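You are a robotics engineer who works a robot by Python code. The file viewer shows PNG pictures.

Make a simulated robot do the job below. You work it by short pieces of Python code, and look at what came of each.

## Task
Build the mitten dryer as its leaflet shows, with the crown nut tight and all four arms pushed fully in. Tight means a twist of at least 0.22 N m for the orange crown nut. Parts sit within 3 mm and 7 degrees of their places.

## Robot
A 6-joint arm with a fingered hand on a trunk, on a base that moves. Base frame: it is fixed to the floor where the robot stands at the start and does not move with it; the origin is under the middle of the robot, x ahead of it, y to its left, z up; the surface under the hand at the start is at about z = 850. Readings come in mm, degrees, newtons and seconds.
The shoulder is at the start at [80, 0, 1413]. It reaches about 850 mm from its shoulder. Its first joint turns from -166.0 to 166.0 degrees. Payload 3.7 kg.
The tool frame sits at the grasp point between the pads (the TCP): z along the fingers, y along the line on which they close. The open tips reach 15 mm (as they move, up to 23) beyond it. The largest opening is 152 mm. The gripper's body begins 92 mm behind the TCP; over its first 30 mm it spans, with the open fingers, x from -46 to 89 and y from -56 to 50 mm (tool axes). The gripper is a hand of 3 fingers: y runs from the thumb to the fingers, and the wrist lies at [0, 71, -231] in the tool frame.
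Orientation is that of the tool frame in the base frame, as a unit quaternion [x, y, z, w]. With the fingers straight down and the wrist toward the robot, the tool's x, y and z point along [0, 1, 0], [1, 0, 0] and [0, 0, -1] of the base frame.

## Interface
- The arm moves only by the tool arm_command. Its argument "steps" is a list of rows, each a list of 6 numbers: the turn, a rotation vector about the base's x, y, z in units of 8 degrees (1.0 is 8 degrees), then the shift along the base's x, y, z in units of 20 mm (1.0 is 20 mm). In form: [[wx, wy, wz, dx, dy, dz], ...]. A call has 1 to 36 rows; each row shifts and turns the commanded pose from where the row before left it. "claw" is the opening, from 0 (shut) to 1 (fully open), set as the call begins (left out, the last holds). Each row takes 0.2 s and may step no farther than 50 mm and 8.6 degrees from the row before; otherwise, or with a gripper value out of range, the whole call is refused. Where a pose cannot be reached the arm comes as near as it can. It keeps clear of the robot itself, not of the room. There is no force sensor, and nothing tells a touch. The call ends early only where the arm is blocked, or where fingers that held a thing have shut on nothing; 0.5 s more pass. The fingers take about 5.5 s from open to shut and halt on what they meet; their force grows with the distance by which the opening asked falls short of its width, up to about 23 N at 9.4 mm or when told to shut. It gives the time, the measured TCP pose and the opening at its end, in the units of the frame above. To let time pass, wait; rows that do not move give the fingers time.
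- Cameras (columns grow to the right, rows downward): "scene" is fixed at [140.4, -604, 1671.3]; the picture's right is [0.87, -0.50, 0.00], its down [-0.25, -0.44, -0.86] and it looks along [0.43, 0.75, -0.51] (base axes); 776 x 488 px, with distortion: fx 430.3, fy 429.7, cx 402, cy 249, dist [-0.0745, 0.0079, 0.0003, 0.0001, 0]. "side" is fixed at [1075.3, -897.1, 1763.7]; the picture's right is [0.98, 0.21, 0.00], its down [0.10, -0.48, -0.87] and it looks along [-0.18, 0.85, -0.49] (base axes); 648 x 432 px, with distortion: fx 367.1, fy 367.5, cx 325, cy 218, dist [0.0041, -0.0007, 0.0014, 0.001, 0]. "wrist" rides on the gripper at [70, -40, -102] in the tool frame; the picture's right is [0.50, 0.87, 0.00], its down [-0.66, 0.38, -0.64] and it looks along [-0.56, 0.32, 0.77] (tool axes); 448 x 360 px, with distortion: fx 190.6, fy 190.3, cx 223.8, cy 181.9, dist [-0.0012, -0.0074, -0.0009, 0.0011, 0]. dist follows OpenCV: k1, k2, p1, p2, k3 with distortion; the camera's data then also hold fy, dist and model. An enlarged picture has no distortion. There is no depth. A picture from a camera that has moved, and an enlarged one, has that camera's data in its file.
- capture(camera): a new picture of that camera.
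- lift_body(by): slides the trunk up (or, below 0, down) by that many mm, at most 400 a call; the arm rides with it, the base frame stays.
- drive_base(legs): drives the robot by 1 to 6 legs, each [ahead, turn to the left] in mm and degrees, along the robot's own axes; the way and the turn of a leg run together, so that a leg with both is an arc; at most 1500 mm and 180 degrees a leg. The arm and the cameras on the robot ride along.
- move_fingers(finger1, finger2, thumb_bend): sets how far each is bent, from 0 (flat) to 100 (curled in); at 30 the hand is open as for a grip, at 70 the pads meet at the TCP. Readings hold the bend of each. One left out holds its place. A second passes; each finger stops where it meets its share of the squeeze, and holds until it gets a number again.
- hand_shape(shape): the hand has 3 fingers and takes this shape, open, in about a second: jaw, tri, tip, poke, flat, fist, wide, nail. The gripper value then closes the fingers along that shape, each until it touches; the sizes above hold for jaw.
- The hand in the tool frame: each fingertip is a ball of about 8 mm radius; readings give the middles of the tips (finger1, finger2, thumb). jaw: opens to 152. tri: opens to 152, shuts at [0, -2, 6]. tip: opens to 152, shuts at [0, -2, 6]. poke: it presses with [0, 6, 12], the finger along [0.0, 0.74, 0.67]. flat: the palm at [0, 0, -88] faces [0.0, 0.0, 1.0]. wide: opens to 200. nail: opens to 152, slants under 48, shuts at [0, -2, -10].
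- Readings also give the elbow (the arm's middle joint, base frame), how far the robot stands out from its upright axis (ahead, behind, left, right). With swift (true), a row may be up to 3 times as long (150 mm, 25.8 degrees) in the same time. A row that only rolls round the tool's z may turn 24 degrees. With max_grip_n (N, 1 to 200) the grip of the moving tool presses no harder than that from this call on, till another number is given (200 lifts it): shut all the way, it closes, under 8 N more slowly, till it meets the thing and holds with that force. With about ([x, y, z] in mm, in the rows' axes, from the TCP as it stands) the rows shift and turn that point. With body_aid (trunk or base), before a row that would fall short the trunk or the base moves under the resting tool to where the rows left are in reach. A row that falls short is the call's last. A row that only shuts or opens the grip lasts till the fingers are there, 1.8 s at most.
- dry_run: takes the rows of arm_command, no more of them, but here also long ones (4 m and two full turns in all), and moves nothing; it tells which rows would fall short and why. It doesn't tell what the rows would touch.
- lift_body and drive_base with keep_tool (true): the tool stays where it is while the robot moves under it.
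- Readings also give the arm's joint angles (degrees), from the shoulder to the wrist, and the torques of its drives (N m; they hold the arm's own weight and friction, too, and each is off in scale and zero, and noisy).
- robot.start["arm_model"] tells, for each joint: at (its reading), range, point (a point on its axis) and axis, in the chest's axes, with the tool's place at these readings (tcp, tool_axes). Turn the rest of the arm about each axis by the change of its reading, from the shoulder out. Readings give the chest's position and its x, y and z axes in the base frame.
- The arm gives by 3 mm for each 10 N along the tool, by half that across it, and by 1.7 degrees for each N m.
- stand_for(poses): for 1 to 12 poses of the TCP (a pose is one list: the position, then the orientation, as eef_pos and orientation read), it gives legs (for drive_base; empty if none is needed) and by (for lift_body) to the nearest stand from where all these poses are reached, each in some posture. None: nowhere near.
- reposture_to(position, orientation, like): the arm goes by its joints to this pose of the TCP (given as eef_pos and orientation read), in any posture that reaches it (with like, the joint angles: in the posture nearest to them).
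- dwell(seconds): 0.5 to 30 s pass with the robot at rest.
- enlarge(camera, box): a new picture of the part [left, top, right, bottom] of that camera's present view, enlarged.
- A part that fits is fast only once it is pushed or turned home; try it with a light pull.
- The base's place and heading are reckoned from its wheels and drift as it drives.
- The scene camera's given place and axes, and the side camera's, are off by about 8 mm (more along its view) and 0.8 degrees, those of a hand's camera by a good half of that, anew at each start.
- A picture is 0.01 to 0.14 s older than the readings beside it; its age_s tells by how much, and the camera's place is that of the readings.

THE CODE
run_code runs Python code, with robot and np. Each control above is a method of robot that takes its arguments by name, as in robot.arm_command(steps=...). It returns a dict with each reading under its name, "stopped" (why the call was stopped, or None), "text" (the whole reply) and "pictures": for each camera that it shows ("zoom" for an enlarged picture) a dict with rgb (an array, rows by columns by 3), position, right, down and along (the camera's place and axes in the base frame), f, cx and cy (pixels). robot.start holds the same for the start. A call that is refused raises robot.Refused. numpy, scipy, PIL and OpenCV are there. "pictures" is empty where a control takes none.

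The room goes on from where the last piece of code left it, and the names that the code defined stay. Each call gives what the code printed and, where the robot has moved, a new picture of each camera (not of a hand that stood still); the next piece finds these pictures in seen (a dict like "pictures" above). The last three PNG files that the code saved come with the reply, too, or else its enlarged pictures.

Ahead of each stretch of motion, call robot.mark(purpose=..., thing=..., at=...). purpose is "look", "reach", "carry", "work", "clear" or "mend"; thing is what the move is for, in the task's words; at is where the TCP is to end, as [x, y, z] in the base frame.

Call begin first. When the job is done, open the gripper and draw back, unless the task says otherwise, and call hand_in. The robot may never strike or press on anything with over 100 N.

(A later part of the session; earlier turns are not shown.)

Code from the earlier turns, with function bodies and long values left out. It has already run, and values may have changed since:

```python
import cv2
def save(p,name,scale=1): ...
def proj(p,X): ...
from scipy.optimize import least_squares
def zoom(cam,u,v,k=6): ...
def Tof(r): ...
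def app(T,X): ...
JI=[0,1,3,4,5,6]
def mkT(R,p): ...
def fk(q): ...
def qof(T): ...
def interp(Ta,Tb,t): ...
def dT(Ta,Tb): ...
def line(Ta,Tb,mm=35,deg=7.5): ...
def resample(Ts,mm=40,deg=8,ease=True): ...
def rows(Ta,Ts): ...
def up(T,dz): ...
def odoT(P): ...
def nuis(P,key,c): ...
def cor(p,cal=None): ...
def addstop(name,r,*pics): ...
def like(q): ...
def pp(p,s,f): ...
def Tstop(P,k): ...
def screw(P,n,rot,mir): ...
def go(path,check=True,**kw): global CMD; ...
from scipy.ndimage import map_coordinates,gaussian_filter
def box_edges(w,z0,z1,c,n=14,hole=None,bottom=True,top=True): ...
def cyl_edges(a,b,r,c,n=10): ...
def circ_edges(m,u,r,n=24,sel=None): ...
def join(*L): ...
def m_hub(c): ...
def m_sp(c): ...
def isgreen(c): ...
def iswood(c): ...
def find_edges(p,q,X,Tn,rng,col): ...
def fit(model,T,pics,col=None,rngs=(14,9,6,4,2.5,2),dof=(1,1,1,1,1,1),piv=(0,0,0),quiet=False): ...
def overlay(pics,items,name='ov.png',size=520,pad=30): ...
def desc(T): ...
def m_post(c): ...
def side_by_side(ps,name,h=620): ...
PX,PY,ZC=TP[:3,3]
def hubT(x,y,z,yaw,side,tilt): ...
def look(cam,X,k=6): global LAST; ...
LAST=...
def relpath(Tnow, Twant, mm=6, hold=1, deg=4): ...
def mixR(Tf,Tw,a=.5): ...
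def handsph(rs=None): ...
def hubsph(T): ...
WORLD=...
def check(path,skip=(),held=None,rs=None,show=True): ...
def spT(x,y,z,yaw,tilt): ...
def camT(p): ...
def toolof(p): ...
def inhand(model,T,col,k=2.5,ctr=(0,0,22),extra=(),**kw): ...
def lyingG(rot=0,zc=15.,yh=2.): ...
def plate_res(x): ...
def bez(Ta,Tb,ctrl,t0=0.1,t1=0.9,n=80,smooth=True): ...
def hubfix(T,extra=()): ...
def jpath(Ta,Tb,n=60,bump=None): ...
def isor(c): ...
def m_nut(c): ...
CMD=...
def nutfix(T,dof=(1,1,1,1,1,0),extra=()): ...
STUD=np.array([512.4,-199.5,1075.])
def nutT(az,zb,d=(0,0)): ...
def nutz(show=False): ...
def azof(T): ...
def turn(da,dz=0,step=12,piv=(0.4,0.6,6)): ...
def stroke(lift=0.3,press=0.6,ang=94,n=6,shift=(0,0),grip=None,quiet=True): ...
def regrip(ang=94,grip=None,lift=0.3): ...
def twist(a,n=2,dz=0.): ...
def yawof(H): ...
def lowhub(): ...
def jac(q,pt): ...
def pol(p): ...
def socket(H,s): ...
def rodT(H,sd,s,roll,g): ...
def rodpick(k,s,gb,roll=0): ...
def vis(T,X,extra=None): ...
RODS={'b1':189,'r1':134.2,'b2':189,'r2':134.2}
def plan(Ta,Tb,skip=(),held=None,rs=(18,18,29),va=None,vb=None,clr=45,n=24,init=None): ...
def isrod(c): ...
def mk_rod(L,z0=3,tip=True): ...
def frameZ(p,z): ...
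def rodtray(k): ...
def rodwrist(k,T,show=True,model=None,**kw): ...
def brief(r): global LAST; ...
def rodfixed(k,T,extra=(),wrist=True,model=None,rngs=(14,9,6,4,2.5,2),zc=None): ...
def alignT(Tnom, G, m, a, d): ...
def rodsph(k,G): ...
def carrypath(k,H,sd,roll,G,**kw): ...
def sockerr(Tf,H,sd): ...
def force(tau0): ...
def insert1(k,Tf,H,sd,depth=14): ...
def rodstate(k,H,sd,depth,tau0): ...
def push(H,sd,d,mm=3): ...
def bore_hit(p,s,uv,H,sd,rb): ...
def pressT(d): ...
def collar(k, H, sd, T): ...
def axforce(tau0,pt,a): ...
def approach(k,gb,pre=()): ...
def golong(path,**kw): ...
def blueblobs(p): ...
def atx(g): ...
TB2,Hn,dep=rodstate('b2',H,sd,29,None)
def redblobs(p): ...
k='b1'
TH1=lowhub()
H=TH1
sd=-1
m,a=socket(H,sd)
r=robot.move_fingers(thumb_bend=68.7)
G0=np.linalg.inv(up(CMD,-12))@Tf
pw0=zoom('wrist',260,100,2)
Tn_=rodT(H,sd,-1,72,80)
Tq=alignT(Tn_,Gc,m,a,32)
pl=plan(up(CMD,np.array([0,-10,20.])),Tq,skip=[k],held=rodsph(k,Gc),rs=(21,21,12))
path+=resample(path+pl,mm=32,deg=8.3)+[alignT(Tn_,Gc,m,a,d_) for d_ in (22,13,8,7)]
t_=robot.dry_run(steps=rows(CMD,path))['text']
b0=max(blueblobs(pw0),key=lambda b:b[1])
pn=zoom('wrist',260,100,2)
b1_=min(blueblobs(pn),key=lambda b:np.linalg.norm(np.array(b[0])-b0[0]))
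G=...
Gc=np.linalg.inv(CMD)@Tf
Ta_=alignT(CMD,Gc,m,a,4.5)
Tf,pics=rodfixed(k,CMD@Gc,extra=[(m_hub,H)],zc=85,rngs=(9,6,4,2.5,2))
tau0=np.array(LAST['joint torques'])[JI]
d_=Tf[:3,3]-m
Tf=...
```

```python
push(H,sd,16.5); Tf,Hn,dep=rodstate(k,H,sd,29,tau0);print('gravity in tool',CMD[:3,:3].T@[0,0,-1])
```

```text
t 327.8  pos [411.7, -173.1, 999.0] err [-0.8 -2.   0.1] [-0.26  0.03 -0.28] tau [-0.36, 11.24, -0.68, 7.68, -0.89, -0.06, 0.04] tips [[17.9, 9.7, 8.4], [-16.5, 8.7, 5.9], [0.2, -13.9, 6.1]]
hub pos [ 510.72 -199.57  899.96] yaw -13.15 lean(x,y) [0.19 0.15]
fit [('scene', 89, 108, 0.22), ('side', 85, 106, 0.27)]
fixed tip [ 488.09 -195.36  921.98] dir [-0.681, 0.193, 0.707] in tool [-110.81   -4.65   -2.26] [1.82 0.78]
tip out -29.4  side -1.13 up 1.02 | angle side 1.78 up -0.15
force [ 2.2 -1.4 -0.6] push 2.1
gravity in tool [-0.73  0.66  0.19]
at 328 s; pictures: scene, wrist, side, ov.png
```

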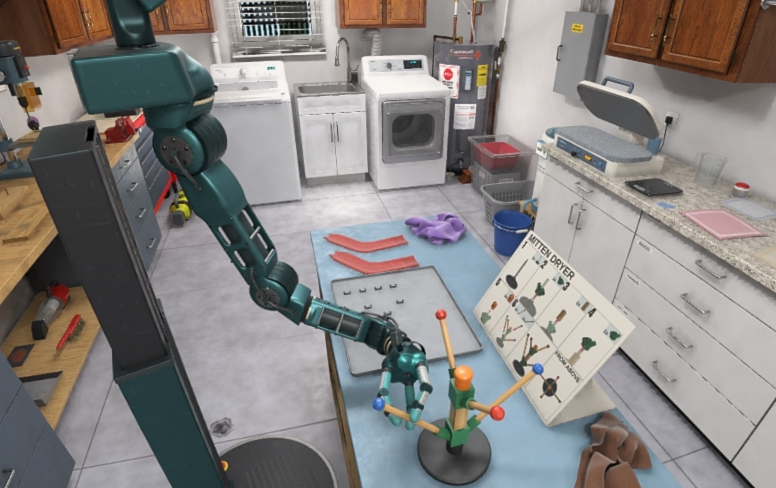

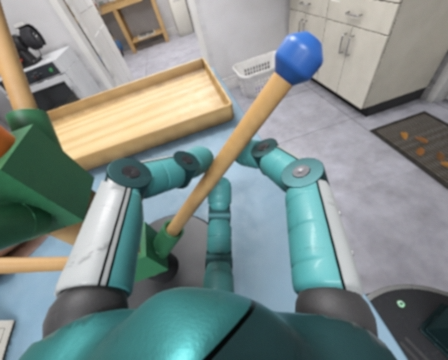

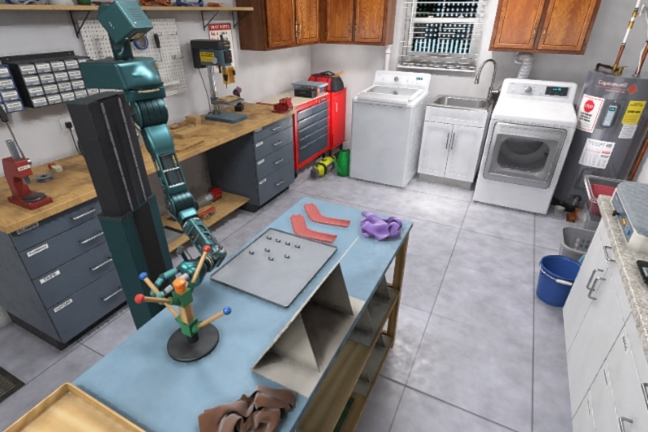

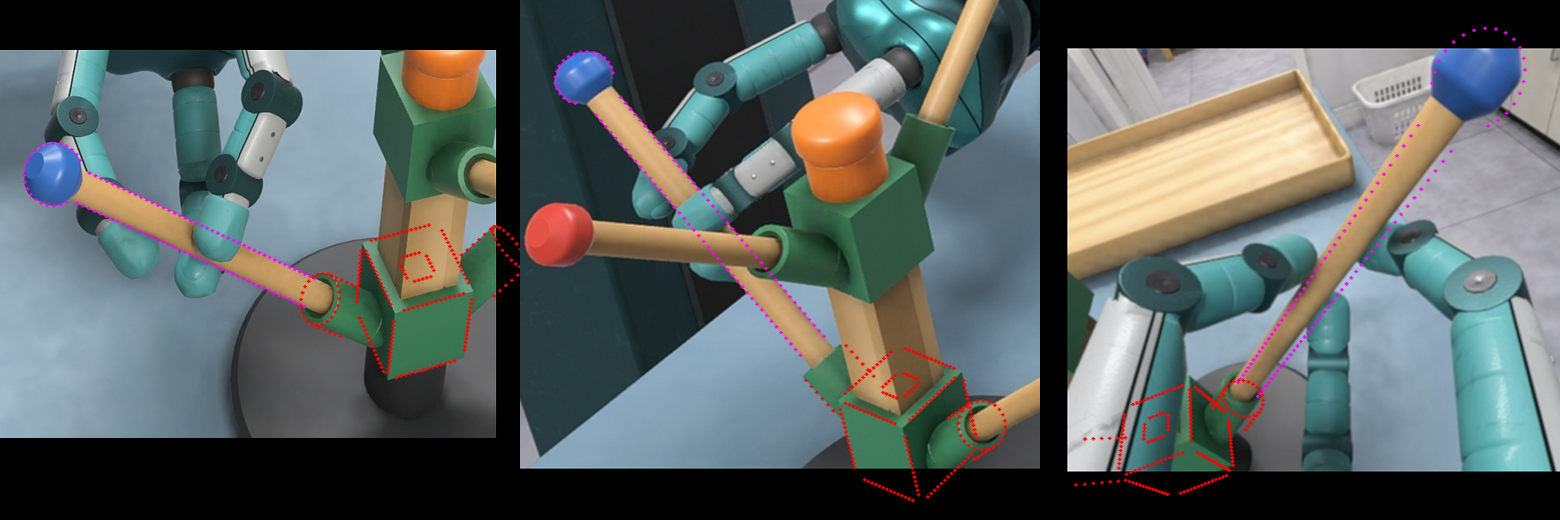

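```python
WORLD[k]=rodsph(k,Tf);TB1=Tf.copy()
pre=[up(CMD,dy*CMD[:3,1]-dz*CMD[:3,2]+da*a) for dy,dz,da in ((5,0,0),(11,1,1),(13,8,3),(14,22,8),(14,42,18),(12,65,32))]
post_=[up(CMD,dy*CMD[:3,1]-dz*CMD[:3,2]+da*a) for dy,dz,da in ((8,85,48),(4,105,62),(0,122,74),(-3,136,83),(-5,146,89),(-6,152,92))]
check(pre,rs=(18,18,36));check(post_,rs=(84,84,84));print([T[:3,3].round().tolist() for T in pre+post_])
t_=robot.dry_run(steps=rows(CMD,pre+post_))['text'];print(t_);assert 'every row' in t_
robot.mark(purpose='clear',thing='second blue arm',at=[float(v) for v in post_[-1][:3,3]])
r=robot.move_fingers(thumb_bend=58);brief(r)
go(pre)
TH1=lowhub();TN,TH2=nutz()
ims=[]
for kk,HH_,s_ in (('b1',TH1,-1),('b2',TH1,1),('r1',TH2,1),('r2',TH2,-1)):
    print(kk);Tk,Hn,dep=rodstate(kk,HH_,s_,29,None);WORLD[kk]=rodsph(kk,Tk);ims.append(cv2.imread('ov.png')[:,:1040,::-1])
save(cv2.resize(np.vstack([np.hstack(ims[:2]),np.hstack(ims[2:])]),None,fx=.8,fy=.8),'ov.png')
```

```text
[(41, 1, 'b1'), (42, 6, 'b1'), (44, 6, 'b1'), (46, 11, 'b1'), (49, 27, 'b1'), (47, 48, 'b1')]
[(46, 48, 'r1'), (41, 45, 'r1'), (36, 47, 'r1'), (33, 49, 'r1'), (31, 52, 'r1'), (30, 54, 'r1')]
[[409.0, -169.0, 996.0], [406.0, -165.0, 993.0], [406.0, -158.0, 994.0], [409.0, -144.0, 1000.0], [411.0, -125.0, 1010.0], [413.0, -104.0, 1026.0], [414.0, -86.0, 1044.0], [416.0, -68.0, 1060.0], [418.0, -53.0, 1074.0], [420.0, -41.0, 1085.0], [421.0, -32.0, 1093.0], [423.0, -27.0, 1097.0]]
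every row is in reach
fingertips at the last pose, as now bent (base frame): [[401.0, -27.0, 1101.0], [425.0, -31.0, 1078.0], [428.0, -39.0, 1104.0]]
t 328.9  pos [412.4, -172.8, 998.6] err [-0.1 -1.7 -0.3] [-0.06 -0.03 -0.19] tau [1.21, 12.06, -0.67, 7.37, -1.24, -0.62, -0.08] tips [[16.4, 9.9, 9.0], [-15.5, 9.2, 5.8], [0.5, -31.3, 6.1]]
t 330.7  pos [411.5, -103.7, 1026.3] err [-1.6  0.1  0.3] [-0.01  0.02 -0.11] tau [1.03, 9.19, -0.82, 6.89, -1.43, -0.52, 0.05] tips [[16.4, 9.9, 9.0], [-15.5, 9.2, 5.8], [0.0, -33.3, 6.3]]
    low pos [ 510.79 -199.79  900.12] yaw -13.08 lean(x,y) [0.14 0.18]
nut [ 510.94 -200.02 1061.17] gap -0.06 | hub pos [ 510.83 -199.94 1015.7 ] yaw 75.46 lean(x,y) [0.18 0.19]
b1
hub pos [ 510.74 -199.65  899.92] yaw -13.14 lean(x,y) [0.19 0.2 ]
fit [('scene', 98, 108, 0.22), ('side', 91, 105, 0.44)]
fixed tip [ 488.38 -194.93  922.22] dir [-0.711, 0.171, 0.682] in tool [-144.99  -19.13   62.57] [3.19 2.56]
tip out -29.3  side -0.57 up 1.32 | angle side 0.11 up -2.13
b2
hub pos [ 510.81 -199.65  900.1 ] yaw -13.10 lean(x,y) [0.2  0.16]
fit [('scene', 25, 106, 0.52), ('side', 105, 114, 0.26)]
fixed tip [ 528.36 -204.66  917.28] dir [0.723, -0.15, 0.675] in tool [-176.73  -44.27   53.74] [-54.11 -18.83]
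tip out -36.1  side -0.96 up 1.11 | angle side 0.86 up -2.40
r1
hub pos [ 511.16 -199.88 1015.65] yaw 75.26 lean(x,y) [-0.29  0.2 ]
fit [('scene', 66, 74, 0.23), ('side', 69, 74, 0.26)]
fixed tip [ 516.87 -177.39 1037.58] dir [0.177, 0.711, 0.68] in tool [ -76.41 -103.89   12.16] [-12.96 -47.53]
tip out -29.3  side 0.07 up 0.96 | angle side 0.32 up -2.01
r2
hub pos [ 510.9  -199.9  1015.74] yaw 75.43 lean(x,y) [0.17 0.2 ]
fit [('scene', 69, 82, 0.25), ('side', 62, 77, 0.49)]
fixed tip [ 504.57 -222.83 1038.35] dir [-0.172, -0.715, 0.678] in tool [ -76.13 -117.91   57.11] [-38.41  32.62]
tip out -28.4  side 0.40 up 0.83 | angle side -0.67 up -2.54
at 331 s; pictures: scene, wrist, side, ov.png
```

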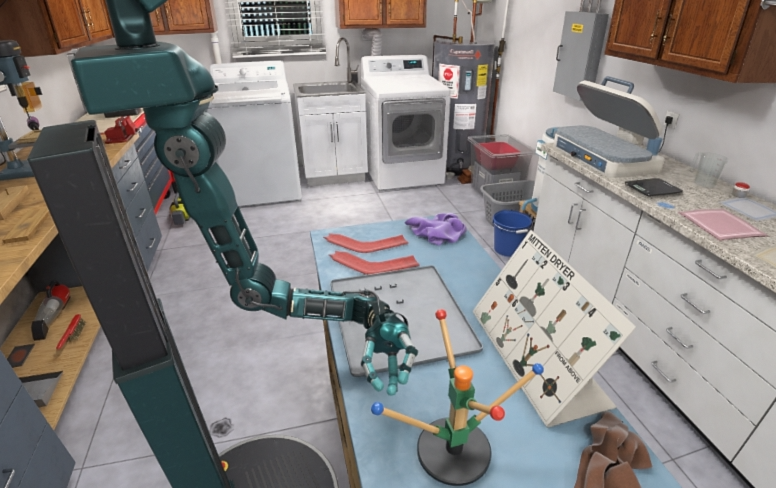

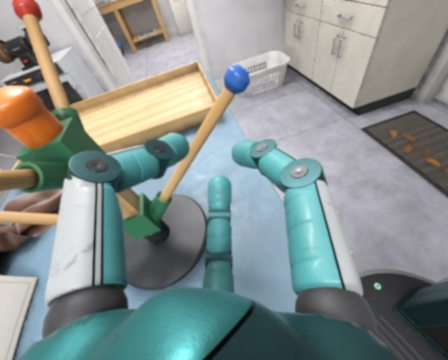

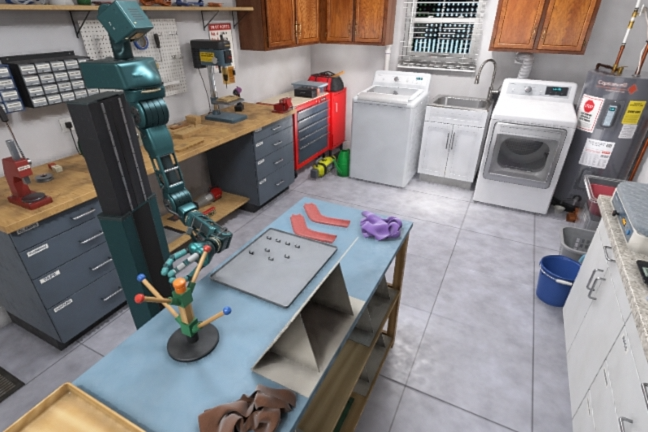

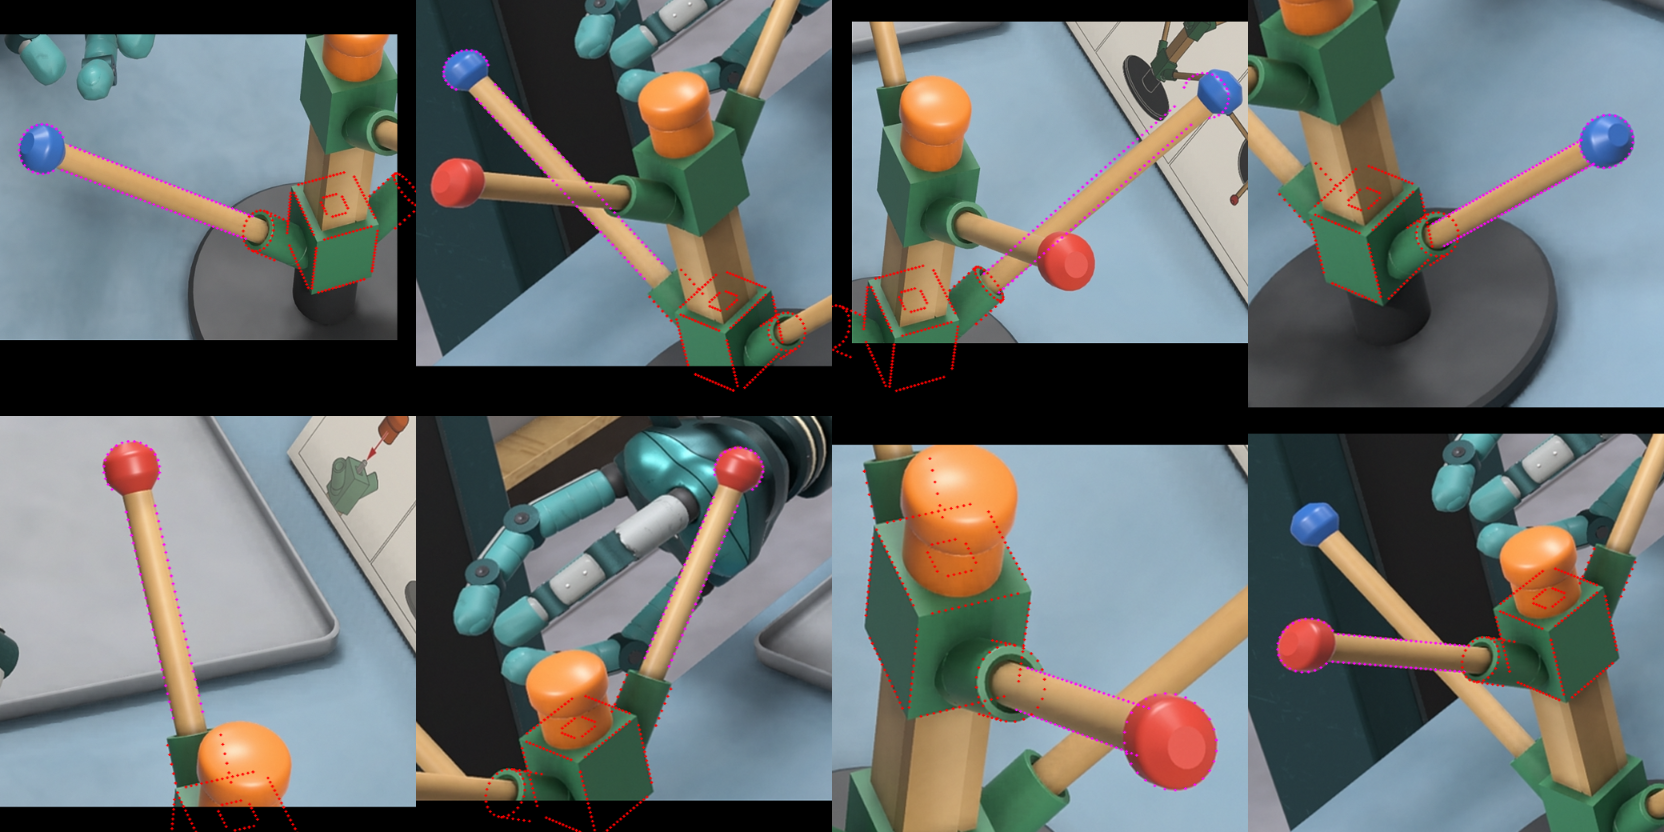

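```python
Tk,_=rodfixed('b2',TB2,model=mk_rod(189,37,False),zc=120,rngs=(6,4,2.5,2));sockerr(Tk,TH1,1);WORLD['b2']=rodsph('b2',Tk)
import os,glob
print(os.getcwd(),len(os.listdir('.')),sorted(os.listdir('.'))[-40:])
print({k_:(v if k_!='rgb' else None) for k_,v in pics[0].items()})
```

```text
fit [('scene', 91, 106, 0.14), ('side', 109, 114, 0.25)]
fixed tip [ 533.74 -204.68  921.82] dir [0.711, -0.178, 0.68] in tool [-176.97  -50.48   50.43] [-54.65 -17.22]
tip out -29.2  side 0.35 up 0.60 | angle side -0.84 up -2.04
/workdir/runs/start0 16 ['.link', '.mark', '.new', '.shown', 'a.png', 'b.png', 'c.png', 'leaf.png', 'leafrect.png', 'now.json', 'ov.png', 'ov1.png', 'pics', 'post.png', 'printed.txt', 'tray.png']
{'position': array([ 140.4, -604. , 1671.3]), 'right': array([ 0.87, -0.5 ,  0.  ]), 'down': array([-0.25, -0.44, -0.86]), 'along': array([ 0.43,  0.75, -0.51]), 'f': 2476.0, 'cx': 364.8, 'cy': -741.8, 'age_s': 0.075, 'rgb': None, 'cam': 'scene', '_R': array([[ 0.87, -0.25,  0.43],
       [-0.5 , -0.44,  0.75],
       [-0.  , -0.86, -0.51]]), '_f': array([[[111.85, 136.53, 151.48],
        [119.63, 145.52, 160.41],
        [128.11, 154.36, 169.68],
        ...,
        [212.77, 136.56,  96.76],
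        [206.17, 149.28, 125.38],
        [202.17, 162.  , 150.98]],

       [[109.69, 134.93, 149.75],
        [117.61, 143.88, 158.44],
        [126.86, 153.02, 168.12],
        ...,
        [211.4 , 138.9 , 102.54],
        [203.61, 153.73, 134.24],
        [196.72, 167.48, 161.86]],

       [[107.16, 132.77, 147.38],
        [115.31, 141.81, 156.26],
        [124.96, 151.23, 166.4 ],
        ...,
        [209.91, 141.85, 109.45],
        [200.29, 157.77, 142.84],
        [189.86, 171.41, 171.19]],

       ...,

       [[108.04, 105.32, 107.34],
        [107.48, 104.97, 107.58],
        [107.08, 104.57, 107.47],
        ...,
        [ 59.75,  60.38,  59.55],
        [ 60.37,  60.49,  59.76],
        [ 61.13,  60.57,  60.35]],

       [[108.56, 105.45, 107.83],
        [107.95, 105.07, 107.89],
        [107.43, 104.71, 107.53],
        ...,
        [ 59.5 ,  60.38,  59.38],
        [ 59.43,  60.04,  59.25],
        [ 59.72,  59.73,  59.5 ]],

       [[108.77, 105.17, 107.99],
        [108.19, 105.03, 107.98],
        [107.73, 104.77, 107.55],
        ...,
        [ 58.86,  59.67,  58.98],
        [ 58.78,  59.55,  58.78],
        [ 59.46,  59.68,  59.45]]], shape=(487, 776, 3))}
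at 331 s; pictures: ov.png
```

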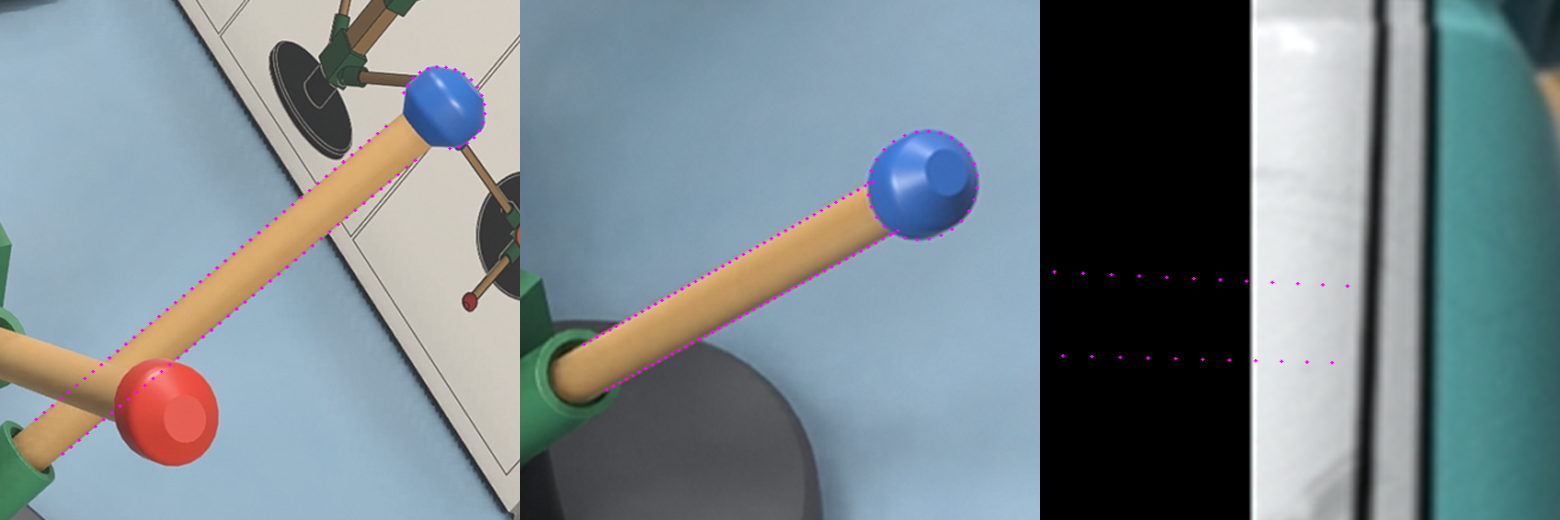

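```python
from PIL import Image
fs=sorted(glob.glob('pics/*zoom.png'));print(len(fs),fs[:2],fs[-2:])
print(Image.open(fs[-1]).info)
c=[*STUD[:2],1066];pN=[look('scene',c),look('side',c)];print([(p['cx'],p['cy'],p['f']) for p in pN])
```

```text
513 ['pics/002_zoom.png', 'pics/003_zoom.png'] ['pics/828_zoom.png', 'pics/829_zoom.png']
{}
[(29.2, -535.5, 2486.8), (1185.5, -205.7, 2201.3)]
at 331 s; pictures: 830_zoom.png, 831_zoom.png
```

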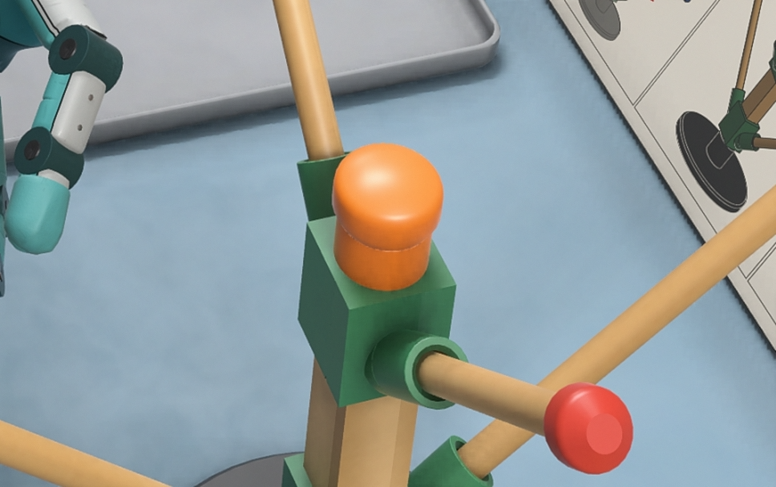

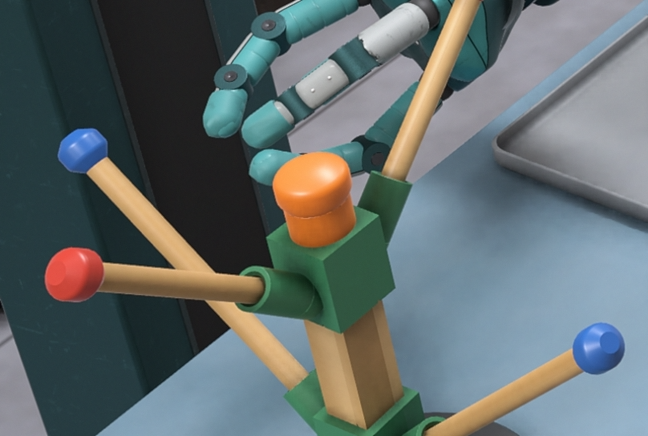

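```python
def _ncc(x,y):
    x=x.astype(float).mean(2);y=y.astype(float).mean(2);x=x-gaussian_filter(x,4);y=y-gaussian_filter(y,4);return (x*y).sum()/np.sqrt((x*x).sum()*(y*y).sum()+1e-9)
fs=sorted(glob.glob('pics/*zoom.png'));hist=[]
for f0,f1 in zip(fs,fs[1:]):
    i0=np.array(Image.open(f0).convert('RGB'))
    if i0.shape!=pN[0]['rgb'].shape: continue
    if _ncc(i0[60:300,700:770],pN[0]['rgb'][60:300,700:770])<.55: continue
    i1=np.array(Image.open(f1).convert('RGB'))
    if i1.shape!=pN[1]['rgb'].shape: continue
    pp_=[{**{k_:v for k_,v in p.items() if k_!='_f'},'rgb':im_} for p,im_ in zip(pN,(i0,i1))]
    Hh=fit(m_hub,TH2,pp_,isgreen,rngs=(9,6,4,2.5,2),quiet=True)
    Tn=fit(m_nut,mkT(np.eye(3),app(Hh,[0,0,47])),pp_,isor,dof=(1,1,1,0,0,0),rngs=(9,6,4,2.5,2),quiet=True)
    hist.append((f0,pp_,Hh,Tn));print(f0,round(_ncc(i0[60:300,700:770],pN[0]['rgb'][60:300,700:770]),2),Tn[:3,3].round(2),desc(Hh))
```

```text
pics/257_zoom.png 0.92 [ 512.65 -199.61 1066.01] pos [ 512.16 -199.88 1015.87] yaw 79.56 lean(x,y) [0.11 0.13]
pics/260_zoom.png 0.92 [ 512.52 -199.89 1065.93] pos [ 512.16 -199.9  1015.86] yaw 79.56 lean(x,y) [0.15 0.16]
pics/265_zoom.png 0.92 [ 512.67 -199.64 1065.71] pos [ 512.17 -199.89 1015.88] yaw 79.46 lean(x,y) [0.11 0.1 ]
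pics/269_zoom.png 0.92 [ 512.51 -199.9  1065.62] pos [ 512.15 -199.89 1015.87] yaw 79.53 lean(x,y) [0.17 0.14]
pics/276_zoom.png 0.92 [ 512.57 -199.87 1065.26] pos [ 512.16 -199.9  1015.85] yaw 79.52 lean(x,y) [0.14 0.15]
pics/282_zoom.png 0.92 [ 512.57 -199.85 1064.94] pos [ 512.15 -199.91 1015.85] yaw 79.54 lean(x,y) [0.16 0.17]
pics/288_zoom.png 0.92 [ 512.55 -199.87 1064.6 ] pos [ 512.16 -199.89 1015.85] yaw 79.54 lean(x,y) [0.14 0.14]
pics/294_zoom.png 0.92 [ 512.54 -199.91 1064.39] pos [ 512.15 -199.91 1015.87] yaw 79.54 lean(x,y) [0.16 0.15]
pics/300_zoom.png 0.92 [ 512.55 -199.89 1064.  ] pos [ 512.18 -199.87 1015.84] yaw 79.51 lean(x,y) [0.15 0.11]
pics/306_zoom.png 0.92 [ 512.48 -199.94 1063.8 ] pos [ 512.16 -199.88 1015.86] yaw 79.56 lean(x,y) [0.16 0.13]
pics/312_zoom.png 0.92 [ 512.57 -199.88 1063.34] pos [ 512.16 -199.89 1015.86] yaw 79.48 lean(x,y) [0.16 0.12]
pics/319_zoom.png 0.92 [ 512.55 -199.89 1063.06] pos [ 512.15 -199.91 1015.85] yaw 79.50 lean(x,y) [0.17 0.14]
pics/325_zoom.png 0.92 [ 512.56 -199.88 1062.72] pos [ 512.16 -199.88 1015.87] yaw 79.54 lean(x,y) [0.16 0.1 ]
pics/331_zoom.png 0.92 [ 512.58 -199.64 1062.47] pos [ 512.15 -199.88 1015.89] yaw 79.59 lean(x,y) [0.13 0.09]
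pics/334_zoom.png 0.92 [ 512.58 -199.73 1062.42] pos [ 512.14 -199.85 1015.88] yaw 79.49 lean(x,y) [0.21 0.07]
pics/337_zoom.png 0.92 [ 512.55 -199.9  1062.52] pos [ 512.17 -199.87 1015.89] yaw 79.43 lean(x,y) [0.19 0.05]
pics/340_zoom.png 0.92 [ 512.56 -199.91 1062.44] pos [ 512.17 -199.9  1015.85] yaw 79.51 lean(x,y) [0.15 0.14]
pics/346_zoom.png 0.92 [ 512.52 -199.72 1062.22] pos [ 512.15 -199.86 1015.88] yaw 79.57 lean(x,y) [0.13 0.08]
pics/349_zoom.png 0.92 [ 512.56 -199.7  1062.1 ] pos [ 512.15 -199.87 1015.84] yaw 79.53 lean(x,y) [0.2  0.09]
pics/352_zoom.png 0.92 [ 512.56 -199.91 1062.18] pos [ 512.15 -199.88 1015.89] yaw 79.40 lean(x,y) [0.19 0.07]
pics/355_zoom.png 0.92 [ 512.56 -199.9  1062.11] pos [ 512.18 -199.89 1015.86] yaw 79.50 lean(x,y) [0.13 0.12]
pics/361_zoom.png 0.92 [ 512.53 -199.73 1061.98] pos [ 512.15 -199.88 1015.87] yaw 79.56 lean(x,y) [0.12 0.08]
pics/364_zoom.png 0.92 [ 512.51 -199.81 1061.87] pos [ 512.14 -199.87 1015.86] yaw 79.53 lean(x,y) [0.22 0.09]
pics/367_zoom.png 0.92 [ 512.55 -199.92 1061.91] pos [ 512.13 -199.9  1015.88] yaw 79.43 lean(x,y) [0.21 0.09]
pics/370_zoom.png 0.92 [ 512.51 -199.94 1061.86] pos [ 512.16 -199.89 1015.86] yaw 79.54 lean(x,y) [0.17 0.12]
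pics/372_zoom.png 0.92 [ 512.52 -199.94 1061.87] pos [ 512.14 -199.9  1015.87] yaw 79.51 lean(x,y) [0.2  0.11]
pics/379_zoom.png 0.92 [ 512.5  -199.83 1061.71] pos [ 512.14 -199.85 1015.88] yaw 79.53 lean(x,y) [0.15 0.04]
pics/382_zoom.png 0.92 [ 512.52 -199.85 1061.49] pos [ 512.14 -199.87 1015.89] yaw 79.46 lean(x,y) [0.21 0.06]
pics/385_zoom.png 0.92 [ 512.55 -199.98 1061.54] pos [ 512.15 -199.9  1015.87] yaw 79.50 lean(x,y) [0.17 0.11]
pics/391_zoom.png 0.92 [ 512.56 -199.77 1061.26] pos [ 512.31 -199.81 1015.78] yaw 78.46 lean(x,y) [0.1  0.12]
pics/393_zoom.png 0.92 [ 512.57 -199.76 1061.24] pos [ 512.29 -199.8  1015.81] yaw 78.48 lean(x,y) [0.11 0.09]
pics/399_zoom.png 0.92 [ 512.55 -199.75 1061.19] pos [ 512.29 -199.79 1015.74] yaw 78.22 lean(x,y) [0.16 0.12]
pics/404_zoom.png 0.92 [ 512.49 -199.74 1061.12] pos [ 512.3  -199.81 1015.76] yaw 78.02 lean(x,y) [0.21 0.13]
pics/409_zoom.png 0.92 [ 512.55 -199.88 1061.16] pos [ 512.57 -199.82 1015.71] yaw 77.51 lean(x,y) [-0.02  0.14]
pics/414_zoom.png 0.92 [ 512.55 -199.92 1061.21] pos [ 512.37 -199.76 1015.69] yaw 77.59 lean(x,y) [0.19 0.09]
pics/419_zoom.png 0.92 [ 512.58 -199.95 1061.22] pos [ 512.55 -199.77 1015.61] yaw 76.92 lean(x,y) [0.03 0.17]
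pics/423_zoom.png 0.92 [ 512.58 -199.95 1061.22] pos [ 512.49 -199.74 1015.63] yaw 76.96 lean(x,y) [0.08 0.13]
pics/430_zoom.png 0.92 [ 512.66 -199.66 1060.89] pos [ 512.55 -199.74 1015.65] yaw 76.36 lean(x,y) [0.04 0.13]
pics/435_zoom.png 0.92 [ 512.5  -199.78 1061.05] pos [ 512.53 -199.71 1015.63] yaw 76.13 lean(x,y) [0.06 0.09]
pics/440_zoom.png 0.92 [ 512.54 -199.8  1060.95] pos [ 512.73 -199.74 1015.51] yaw 75.63 lean(x,y) [-0.06  0.17]
pics/444_zoom.png 0.92 [ 512.5  -199.81 1060.98] pos [ 512.66 -199.72 1015.55] yaw 75.73 lean(x,y) [0.01 0.12]
pics/451_zoom.png 0.92 [ 512.49 -199.72 1060.86] pos [ 512.65 -199.74 1015.51] yaw 75.68 lean(x,y) [0.04 0.16]
pics/457_zoom.png 0.92 [ 512.54 -199.84 1061.24] pos [ 512.77 -199.75 1015.7 ] yaw 75.91 lean(x,y) [-0.12  0.2 ]
pics/623_zoom.png 0.92 [ 510.95 -200.02 1061.18] pos [ 511.11 -199.96 1015.7 ] yaw 73.76 lean(x,y) [-0.05  0.22]
pics/699_zoom.png 0.94 [ 510.93 -200.02 1061.18] pos [ 511.18 -200.03 1015.71] yaw 74.22 lean(x,y) [-0.16  0.3 ]
pics/804_zoom.png 1.0 [ 510.94 -200.01 1061.17] pos [ 510.81 -199.95 1015.7 ] yaw 75.46 lean(x,y) [0.21 0.2 ]
pics/830_zoom.png 1.0 [ 510.95 -199.99 1061.16] pos [ 510.82 -199.94 1015.7 ] yaw 75.47 lean(x,y) [0.19 0.18]
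at 331 s; pictures: none, as the robot has not moved
```

```python
c=[PX,PY,925];pL=[look('scene',c),look('side',c)]
fs=sorted(glob.glob('pics/*zoom.png'));hl=[]
for f0,f1 in zip(fs,fs[1:]):
    i0=np.array(Image.open(f0).convert('RGB'));i1=np.array(Image.open(f1).convert('RGB'))
    if i0.shape!=pL[0]['rgb'].shape or i1.shape!=pL[1]['rgb'].shape: continue
    s0=_ncc(i0[0:70,720:776],pL[0]['rgb'][0:70,720:776]);s1=_ncc(i1[0:50,540:648],pL[1]['rgb'][0:50,540:648])
    if s0<.85 or s1<.85: continue
    pp_=[{**{k_:v for k_,v in p.items() if k_!='_f'},'rgb':im_} for p,im_ in zip(pL,(i0,i1))]
    Hh=fit(m_hub,TH1,pp_,isgreen,rngs=(9,6,4,2.5,2),quiet=True)
    hl.append((f0,pp_,Hh));print(f0,round(s0,2),desc(Hh))
def diffim(x,y):
    gx=x.astype(float).mean(2);gy=y.astype(float).mean(2);gx*=np.median(gy)/np.median(gx)
    return np.repeat(np.clip(128+4*(gy-gx),0,255).astype(np.uint8)[...,None],3,2)
old=[h for h in hl if int(h[0][5:8])<790][-1];print(old[0])
save(np.vstack([np.hstack([old[1][0]['rgb'],pL[0]['rgb']]),np.hstack([diffim(old[1][0]['rgb'],pL[0]['rgb']),diffim(hist[-3][1][0]['rgb'],pN[0]['rgb'])])]),'a.png')
```

```text
pics/236_zoom.png 0.99 pos [ 512.15 -199.61  900.21] yaw -9.64 lean(x,y) [0.17 0.17]
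pics/396_zoom.png 0.99 pos [ 512.2  -199.61  900.17] yaw -9.79 lean(x,y) [0.14 0.19]
pics/401_zoom.png 0.99 pos [ 512.18 -199.59  900.14] yaw -9.87 lean(x,y) [0.17 0.19]
pics/406_zoom.png 0.99 pos [ 512.21 -199.58  900.13] yaw -9.98 lean(x,y) [0.16 0.2 ]
pics/411_zoom.png 0.99 pos [ 512.22 -199.57  900.13] yaw -10.03 lean(x,y) [0.15 0.19]
pics/416_zoom.png 0.99 pos [ 512.22 -199.57  900.13] yaw -10.08 lean(x,y) [0.15 0.2 ]
pics/421_zoom.png 0.99 pos [ 512.24 -199.56  900.09] yaw -10.29 lean(x,y) [0.15 0.23]
pics/432_zoom.png 0.99 pos [ 512.25 -199.53  900.12] yaw -10.62 lean(x,y) [0.16 0.18]
pics/437_zoom.png 0.99 pos [ 512.24 -199.49  900.1 ] yaw -10.77 lean(x,y) [0.17 0.14]
pics/442_zoom.png 0.99 pos [ 512.32 -199.49  900.09] yaw -10.87 lean(x,y) [0.09 0.16]
pics/453_zoom.png 0.99 pos [ 512.31 -199.49  900.08] yaw -10.91 lean(x,y) [0.11 0.16]
pics/459_zoom.png 0.99 pos [ 512.3  -199.49  900.11] yaw -10.83 lean(x,y) [0.12 0.18]
pics/525_zoom.png 0.99 pos [ 511.08 -199.55  900.06] yaw -12.91 lean(x,y) [0.13 0.28]
pics/539_zoom.png 0.99 pos [ 510.92 -199.63  900.05] yaw -13.20 lean(x,y) [0.13 0.2 ]
pics/549_zoom.png 0.99 pos [ 510.69 -199.73  900.03] yaw -13.48 lean(x,y) [0.11 0.19]
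pics/588_zoom.png 0.99 pos [ 510.69 -199.8   900.01] yaw -13.35 lean(x,y) [0.1  0.49]
pics/606_zoom.png 0.99 pos [ 511.44 -200.56  900.37] yaw -13.14 lean(x,y) [-0.5   0.73]
pics/614_zoom.png 0.99 pos [ 510.69 -199.69  900.15] yaw -13.32 lean(x,y) [0.09 0.17]
pics/621_zoom.png 0.99 pos [ 510.69 -199.69  900.13] yaw -13.32 lean(x,y) [0.09 0.18]
pics/738_zoom.png 0.99 pos [ 510.95 -199.79  900.16] yaw -13.41 lean(x,y) [0.11 0.17]
pics/758_zoom.png 1.0 pos [ 510.94 -199.81  900.11] yaw -13.40 lean(x,y) [0.13 0.2 ]
pics/802_zoom.png 1.0 pos [ 510.79 -199.78  900.12] yaw -13.07 lean(x,y) [0.13 0.17]
pics/832_zoom.png 1.0 pos [ 510.82 -199.8   900.11] yaw -13.11 lean(x,y) [0.09 0.2 ]
pics/758_zoom.png
at 331 s; pictures: a.png
```

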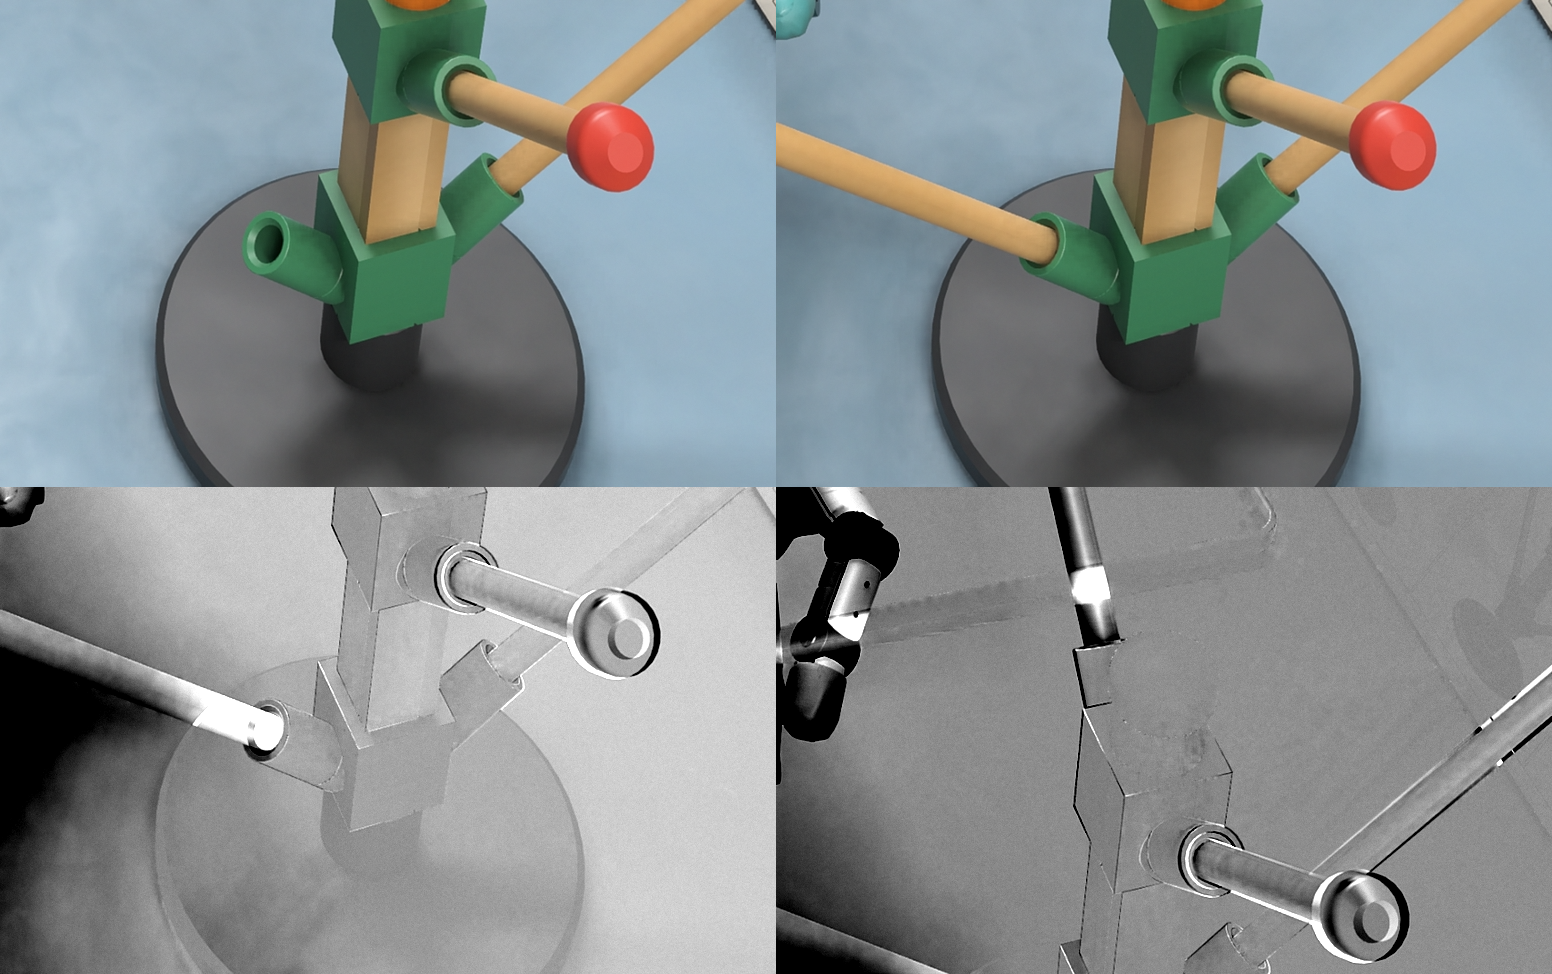

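```python
from scipy.spatial import ConvexHull
ARMS={'b1':(TH1,-1),'b2':(TH1,1),'r1':(TH2,1),'r2':(TH2,-1)};DAT={}
for kk,(Hh,s_) in ARMS.items():
    S_=WORLD[kk];bc_=S_[-1,:3];ax_=bc_-S_[0,:3];ax_/=np.linalg.norm(ax_);obs_=[]
    for cam in ('scene','side'):
        p=look(cam,bc_,6);q=cor(p);u_=q['position']-bc_;u_/=np.linalg.norm(u_)
        X_,Tt_=circ_edges(bc_,u_,11.2,90,lambda d:d@ax_>-.35)
        ok_,e_,n_=find_edges(p,q,X_,Tt_,4,isrod);obs_.append((q,e_[ok_]))
    DAT[kk]=(bc_,ax_,obs_)
ph_=np.linspace(0,2*np.pi,48,endpoint=False)
def knobres(x):
    pr=[(-10.5,x[0]),(-x[1],x[2]),(x[1],x[3]),(x[4],x[5])];out=[]
    for i,(kk,(bc_,ax_,obs_)) in enumerate(DAT.items()):
        F_=frameZ(bc_+x[6+3*i:9+3*i],ax_);P_=np.vstack([np.c_[r_*np.cos(ph_),r_*np.sin(ph_),np.full(48,z_)] for z_,r_ in pr])
        for q,e_ in obs_:
            E_=ConvexHull(proj(q,app(F_,P_))).equations;out.append((e_@E_[:,:2].T+E_[:,2]).max(1))
    return np.concatenate(out)
s_=least_squares(knobres,np.r_[7,4,11,11,10,5,np.zeros(12)],loss='cauchy',f_scale=.4,diff_step=None);print(s_.x[:6].round(2),np.median(np.abs(s_.fun)))
for i,(kk,(bc_,ax_,obs_)) in enumerate(DAT.items()):
    B_=bc_+s_.x[6+3*i:9+3*i];mm_,aa_=socket(*ARMS[kk]);print(kk,B_.round(1),'depth',round(RODS[kk]-np.linalg.norm(B_-mm_),2),'angle',round(np.degrees(np.arccos((B_-mm_)@aa_/np.linalg.norm(B_-mm_))),1),[len(o[1]) for o in obs_])
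```

```text
Traceback (most recent call last):
  File "code119", line 8, in <module>
    ok_,e_,n_=find_edges(p,q,X_,Tt_,4,isrod);obs_.append((q,e_[ok_]))
              ~~~~~~~~~~^^^^^^^^^^^^^^^^^^^^
  File "code24", line 51, in find_edges
    uv=proj(q,X);t=proj(q,X+Tn*.2)-uv;t/=np.linalg.norm(t,axis=1)[:,None]+1e-9;n=np.c_[-t[:,1],t[:,0]]
                            ~~^~~
TypeError: can't multiply sequence by non-int of type 'float'
at 331 s; pictures: 834_zoom.png
```

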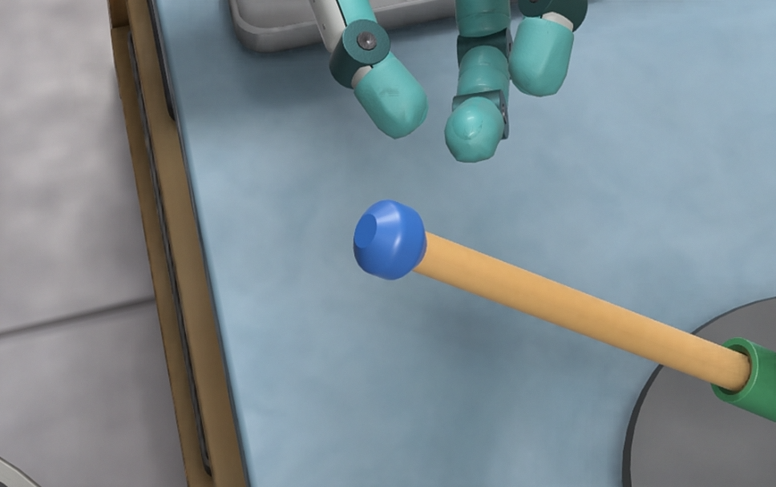

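```python
DAT={}
for kk,(Hh,s_) in ARMS.items():
    S_=WORLD[kk];bc_=S_[-1,:3];ax_=bc_-S_[0,:3];ax_/=np.linalg.norm(ax_);obs_=[]
    for cam in ('scene','side'):
        p=look(cam,bc_,6);q=cor(p);u_=q['position']-bc_;u_/=np.linalg.norm(u_)
        X_,Tt_=join(circ_edges(bc_,u_,11.2,90,lambda d:d@ax_>-.35))
        ok_,e_,n_=find_edges(p,q,X_,Tt_,4,isrod);obs_.append((q,e_[ok_]))
    DAT[kk]=(bc_,ax_,obs_)
ph_=np.linspace(0,2*np.pi,48,endpoint=False)
def knobres(x):
    pr=[(-10.5,x[0]),(-x[1],x[2]),(x[1],x[3]),(x[4],x[5])];out=[]
    for i,(kk,(bc_,ax_,obs_)) in enumerate(DAT.items()):
        F_=frameZ(bc_+x[6+3*i:9+3*i],ax_);P_=np.vstack([np.c_[r_*np.cos(ph_),r_*np.sin(ph_),np.full(48,z_)] for z_,r_ in pr])
        for q,e_ in obs_:
            E_=ConvexHull(proj(q,app(F_,P_))).equations;out.append((e_@E_[:,:2].T+E_[:,2]).max(1))
    return np.concatenate(out)
sol_=least_squares(knobres,np.r_[7,4,11,11,10,5,np.zeros(12)],loss='cauchy',f_scale=.4);print(sol_.x[:6].round(2),np.median(np.abs(sol_.fun)))
for i,(kk,(bc_,ax_,obs_)) in enumerate(DAT.items()):
    B_=bc_+sol_.x[6+3*i:9+3*i];mm_,aa_=socket(*ARMS[kk]);print(kk,B_.round(1),'depth',round(RODS[kk]-np.linalg.norm(B_-mm_),2),'angle',round(np.degrees(np.arccos((B_-mm_)@aa_/np.linalg.norm(B_-mm_))),1),[len(o[1]) for o in obs_])
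save(np.hstack([zoom('scene',490,370,2.2)['rgb'][:430],zoom('side',185,305,3)['rgb'][:430]]),'a.png')
```

```text
[ 8.88  3.66 10.96 10.66  8.83  5.02] 0.28166615571660714
b1 [ 353.  -162.7 1052.3] depth 27.85 angle 2.0 [58, 55]
b2 [ 668.9 -238.6 1051.4] depth 27.95 angle 2.3 [55, 65]
r1 [ 540.9  -80.8 1129.9] depth 27.62 angle 2.0 [55, 55]
r2 [ 481.  -319.2 1130.1] depth 27.48 angle 2.7 [72, 60]
at 331 s; pictures: a.png
```

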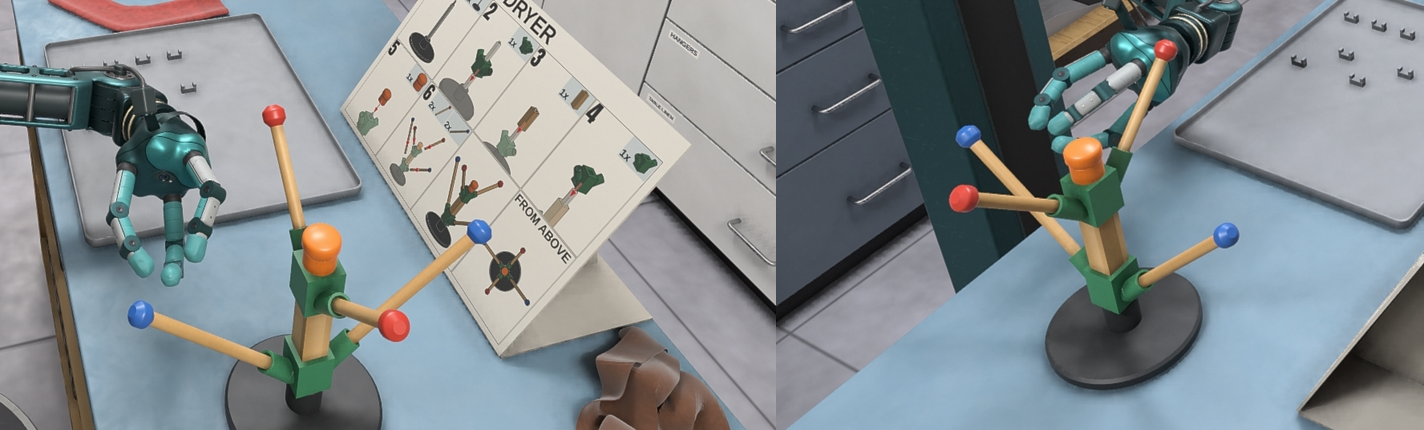

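```python
ims=[]
for cam,(Hh,s_) in (('scene',ARMS['b1']),('side',ARMS['b2']),('side',ARMS['r2'])):
    mm_,aa_=socket(Hh,s_);p=look(cam,mm_-16*aa_,22);q=cor(p);im_=p['rgb'].copy();v_=q['position']-mm_;v_-=(v_@aa_)*aa_;v_/=np.linalg.norm(v_)
    for d_,col_ in ((0,(255,255,0)),(29.3,(255,0,255))):
        X_,_=join(circ_edges(mm_-d_*aa_,aa_,10.3,24,lambda d:d@v_>0))
        for u_ in proj(q,X_): cv2.circle(im_,(int(u_[0]*16),int(u_[1]*16)),28,col_,-1,cv2.LINE_AA,4)
    ims.append(im_[:420,60:580])
save(np.hstack([cv2.resize(i,(520,420)) for i in ims]),'a.png')
check(post_,rs=(84,84,84))
robot.mark(purpose='clear',thing='mitten dryer',at=[float(v) for v in post_[-1][:3,3]])
r=go(resample([CMD]+post_,mm=6,deg=8),claw=1.0);print(r['width'])
```

```text
[(46, 46, 'r1'), (41, 43, 'r1'), (36, 45, 'r1'), (33, 47, 'r1'), (31, 50, 'r1'), (30, 52, 'r1')]
t 334.9  pos [422.0, -26.7, 1096.8] err [-0.5 -0.2  0.1] [-0.01  0.02 -0.11] tau [0.59, 7.05, -0.4, 7.63, -1.29, -0.08, 0.03] tips [[72.8, 42.7, 5.9], [-72.2, 41.9, 5.9], [0.3, -84.4, 6.0]]
150.5
at 335 s; pictures: scene, wrist, side, a.png
```

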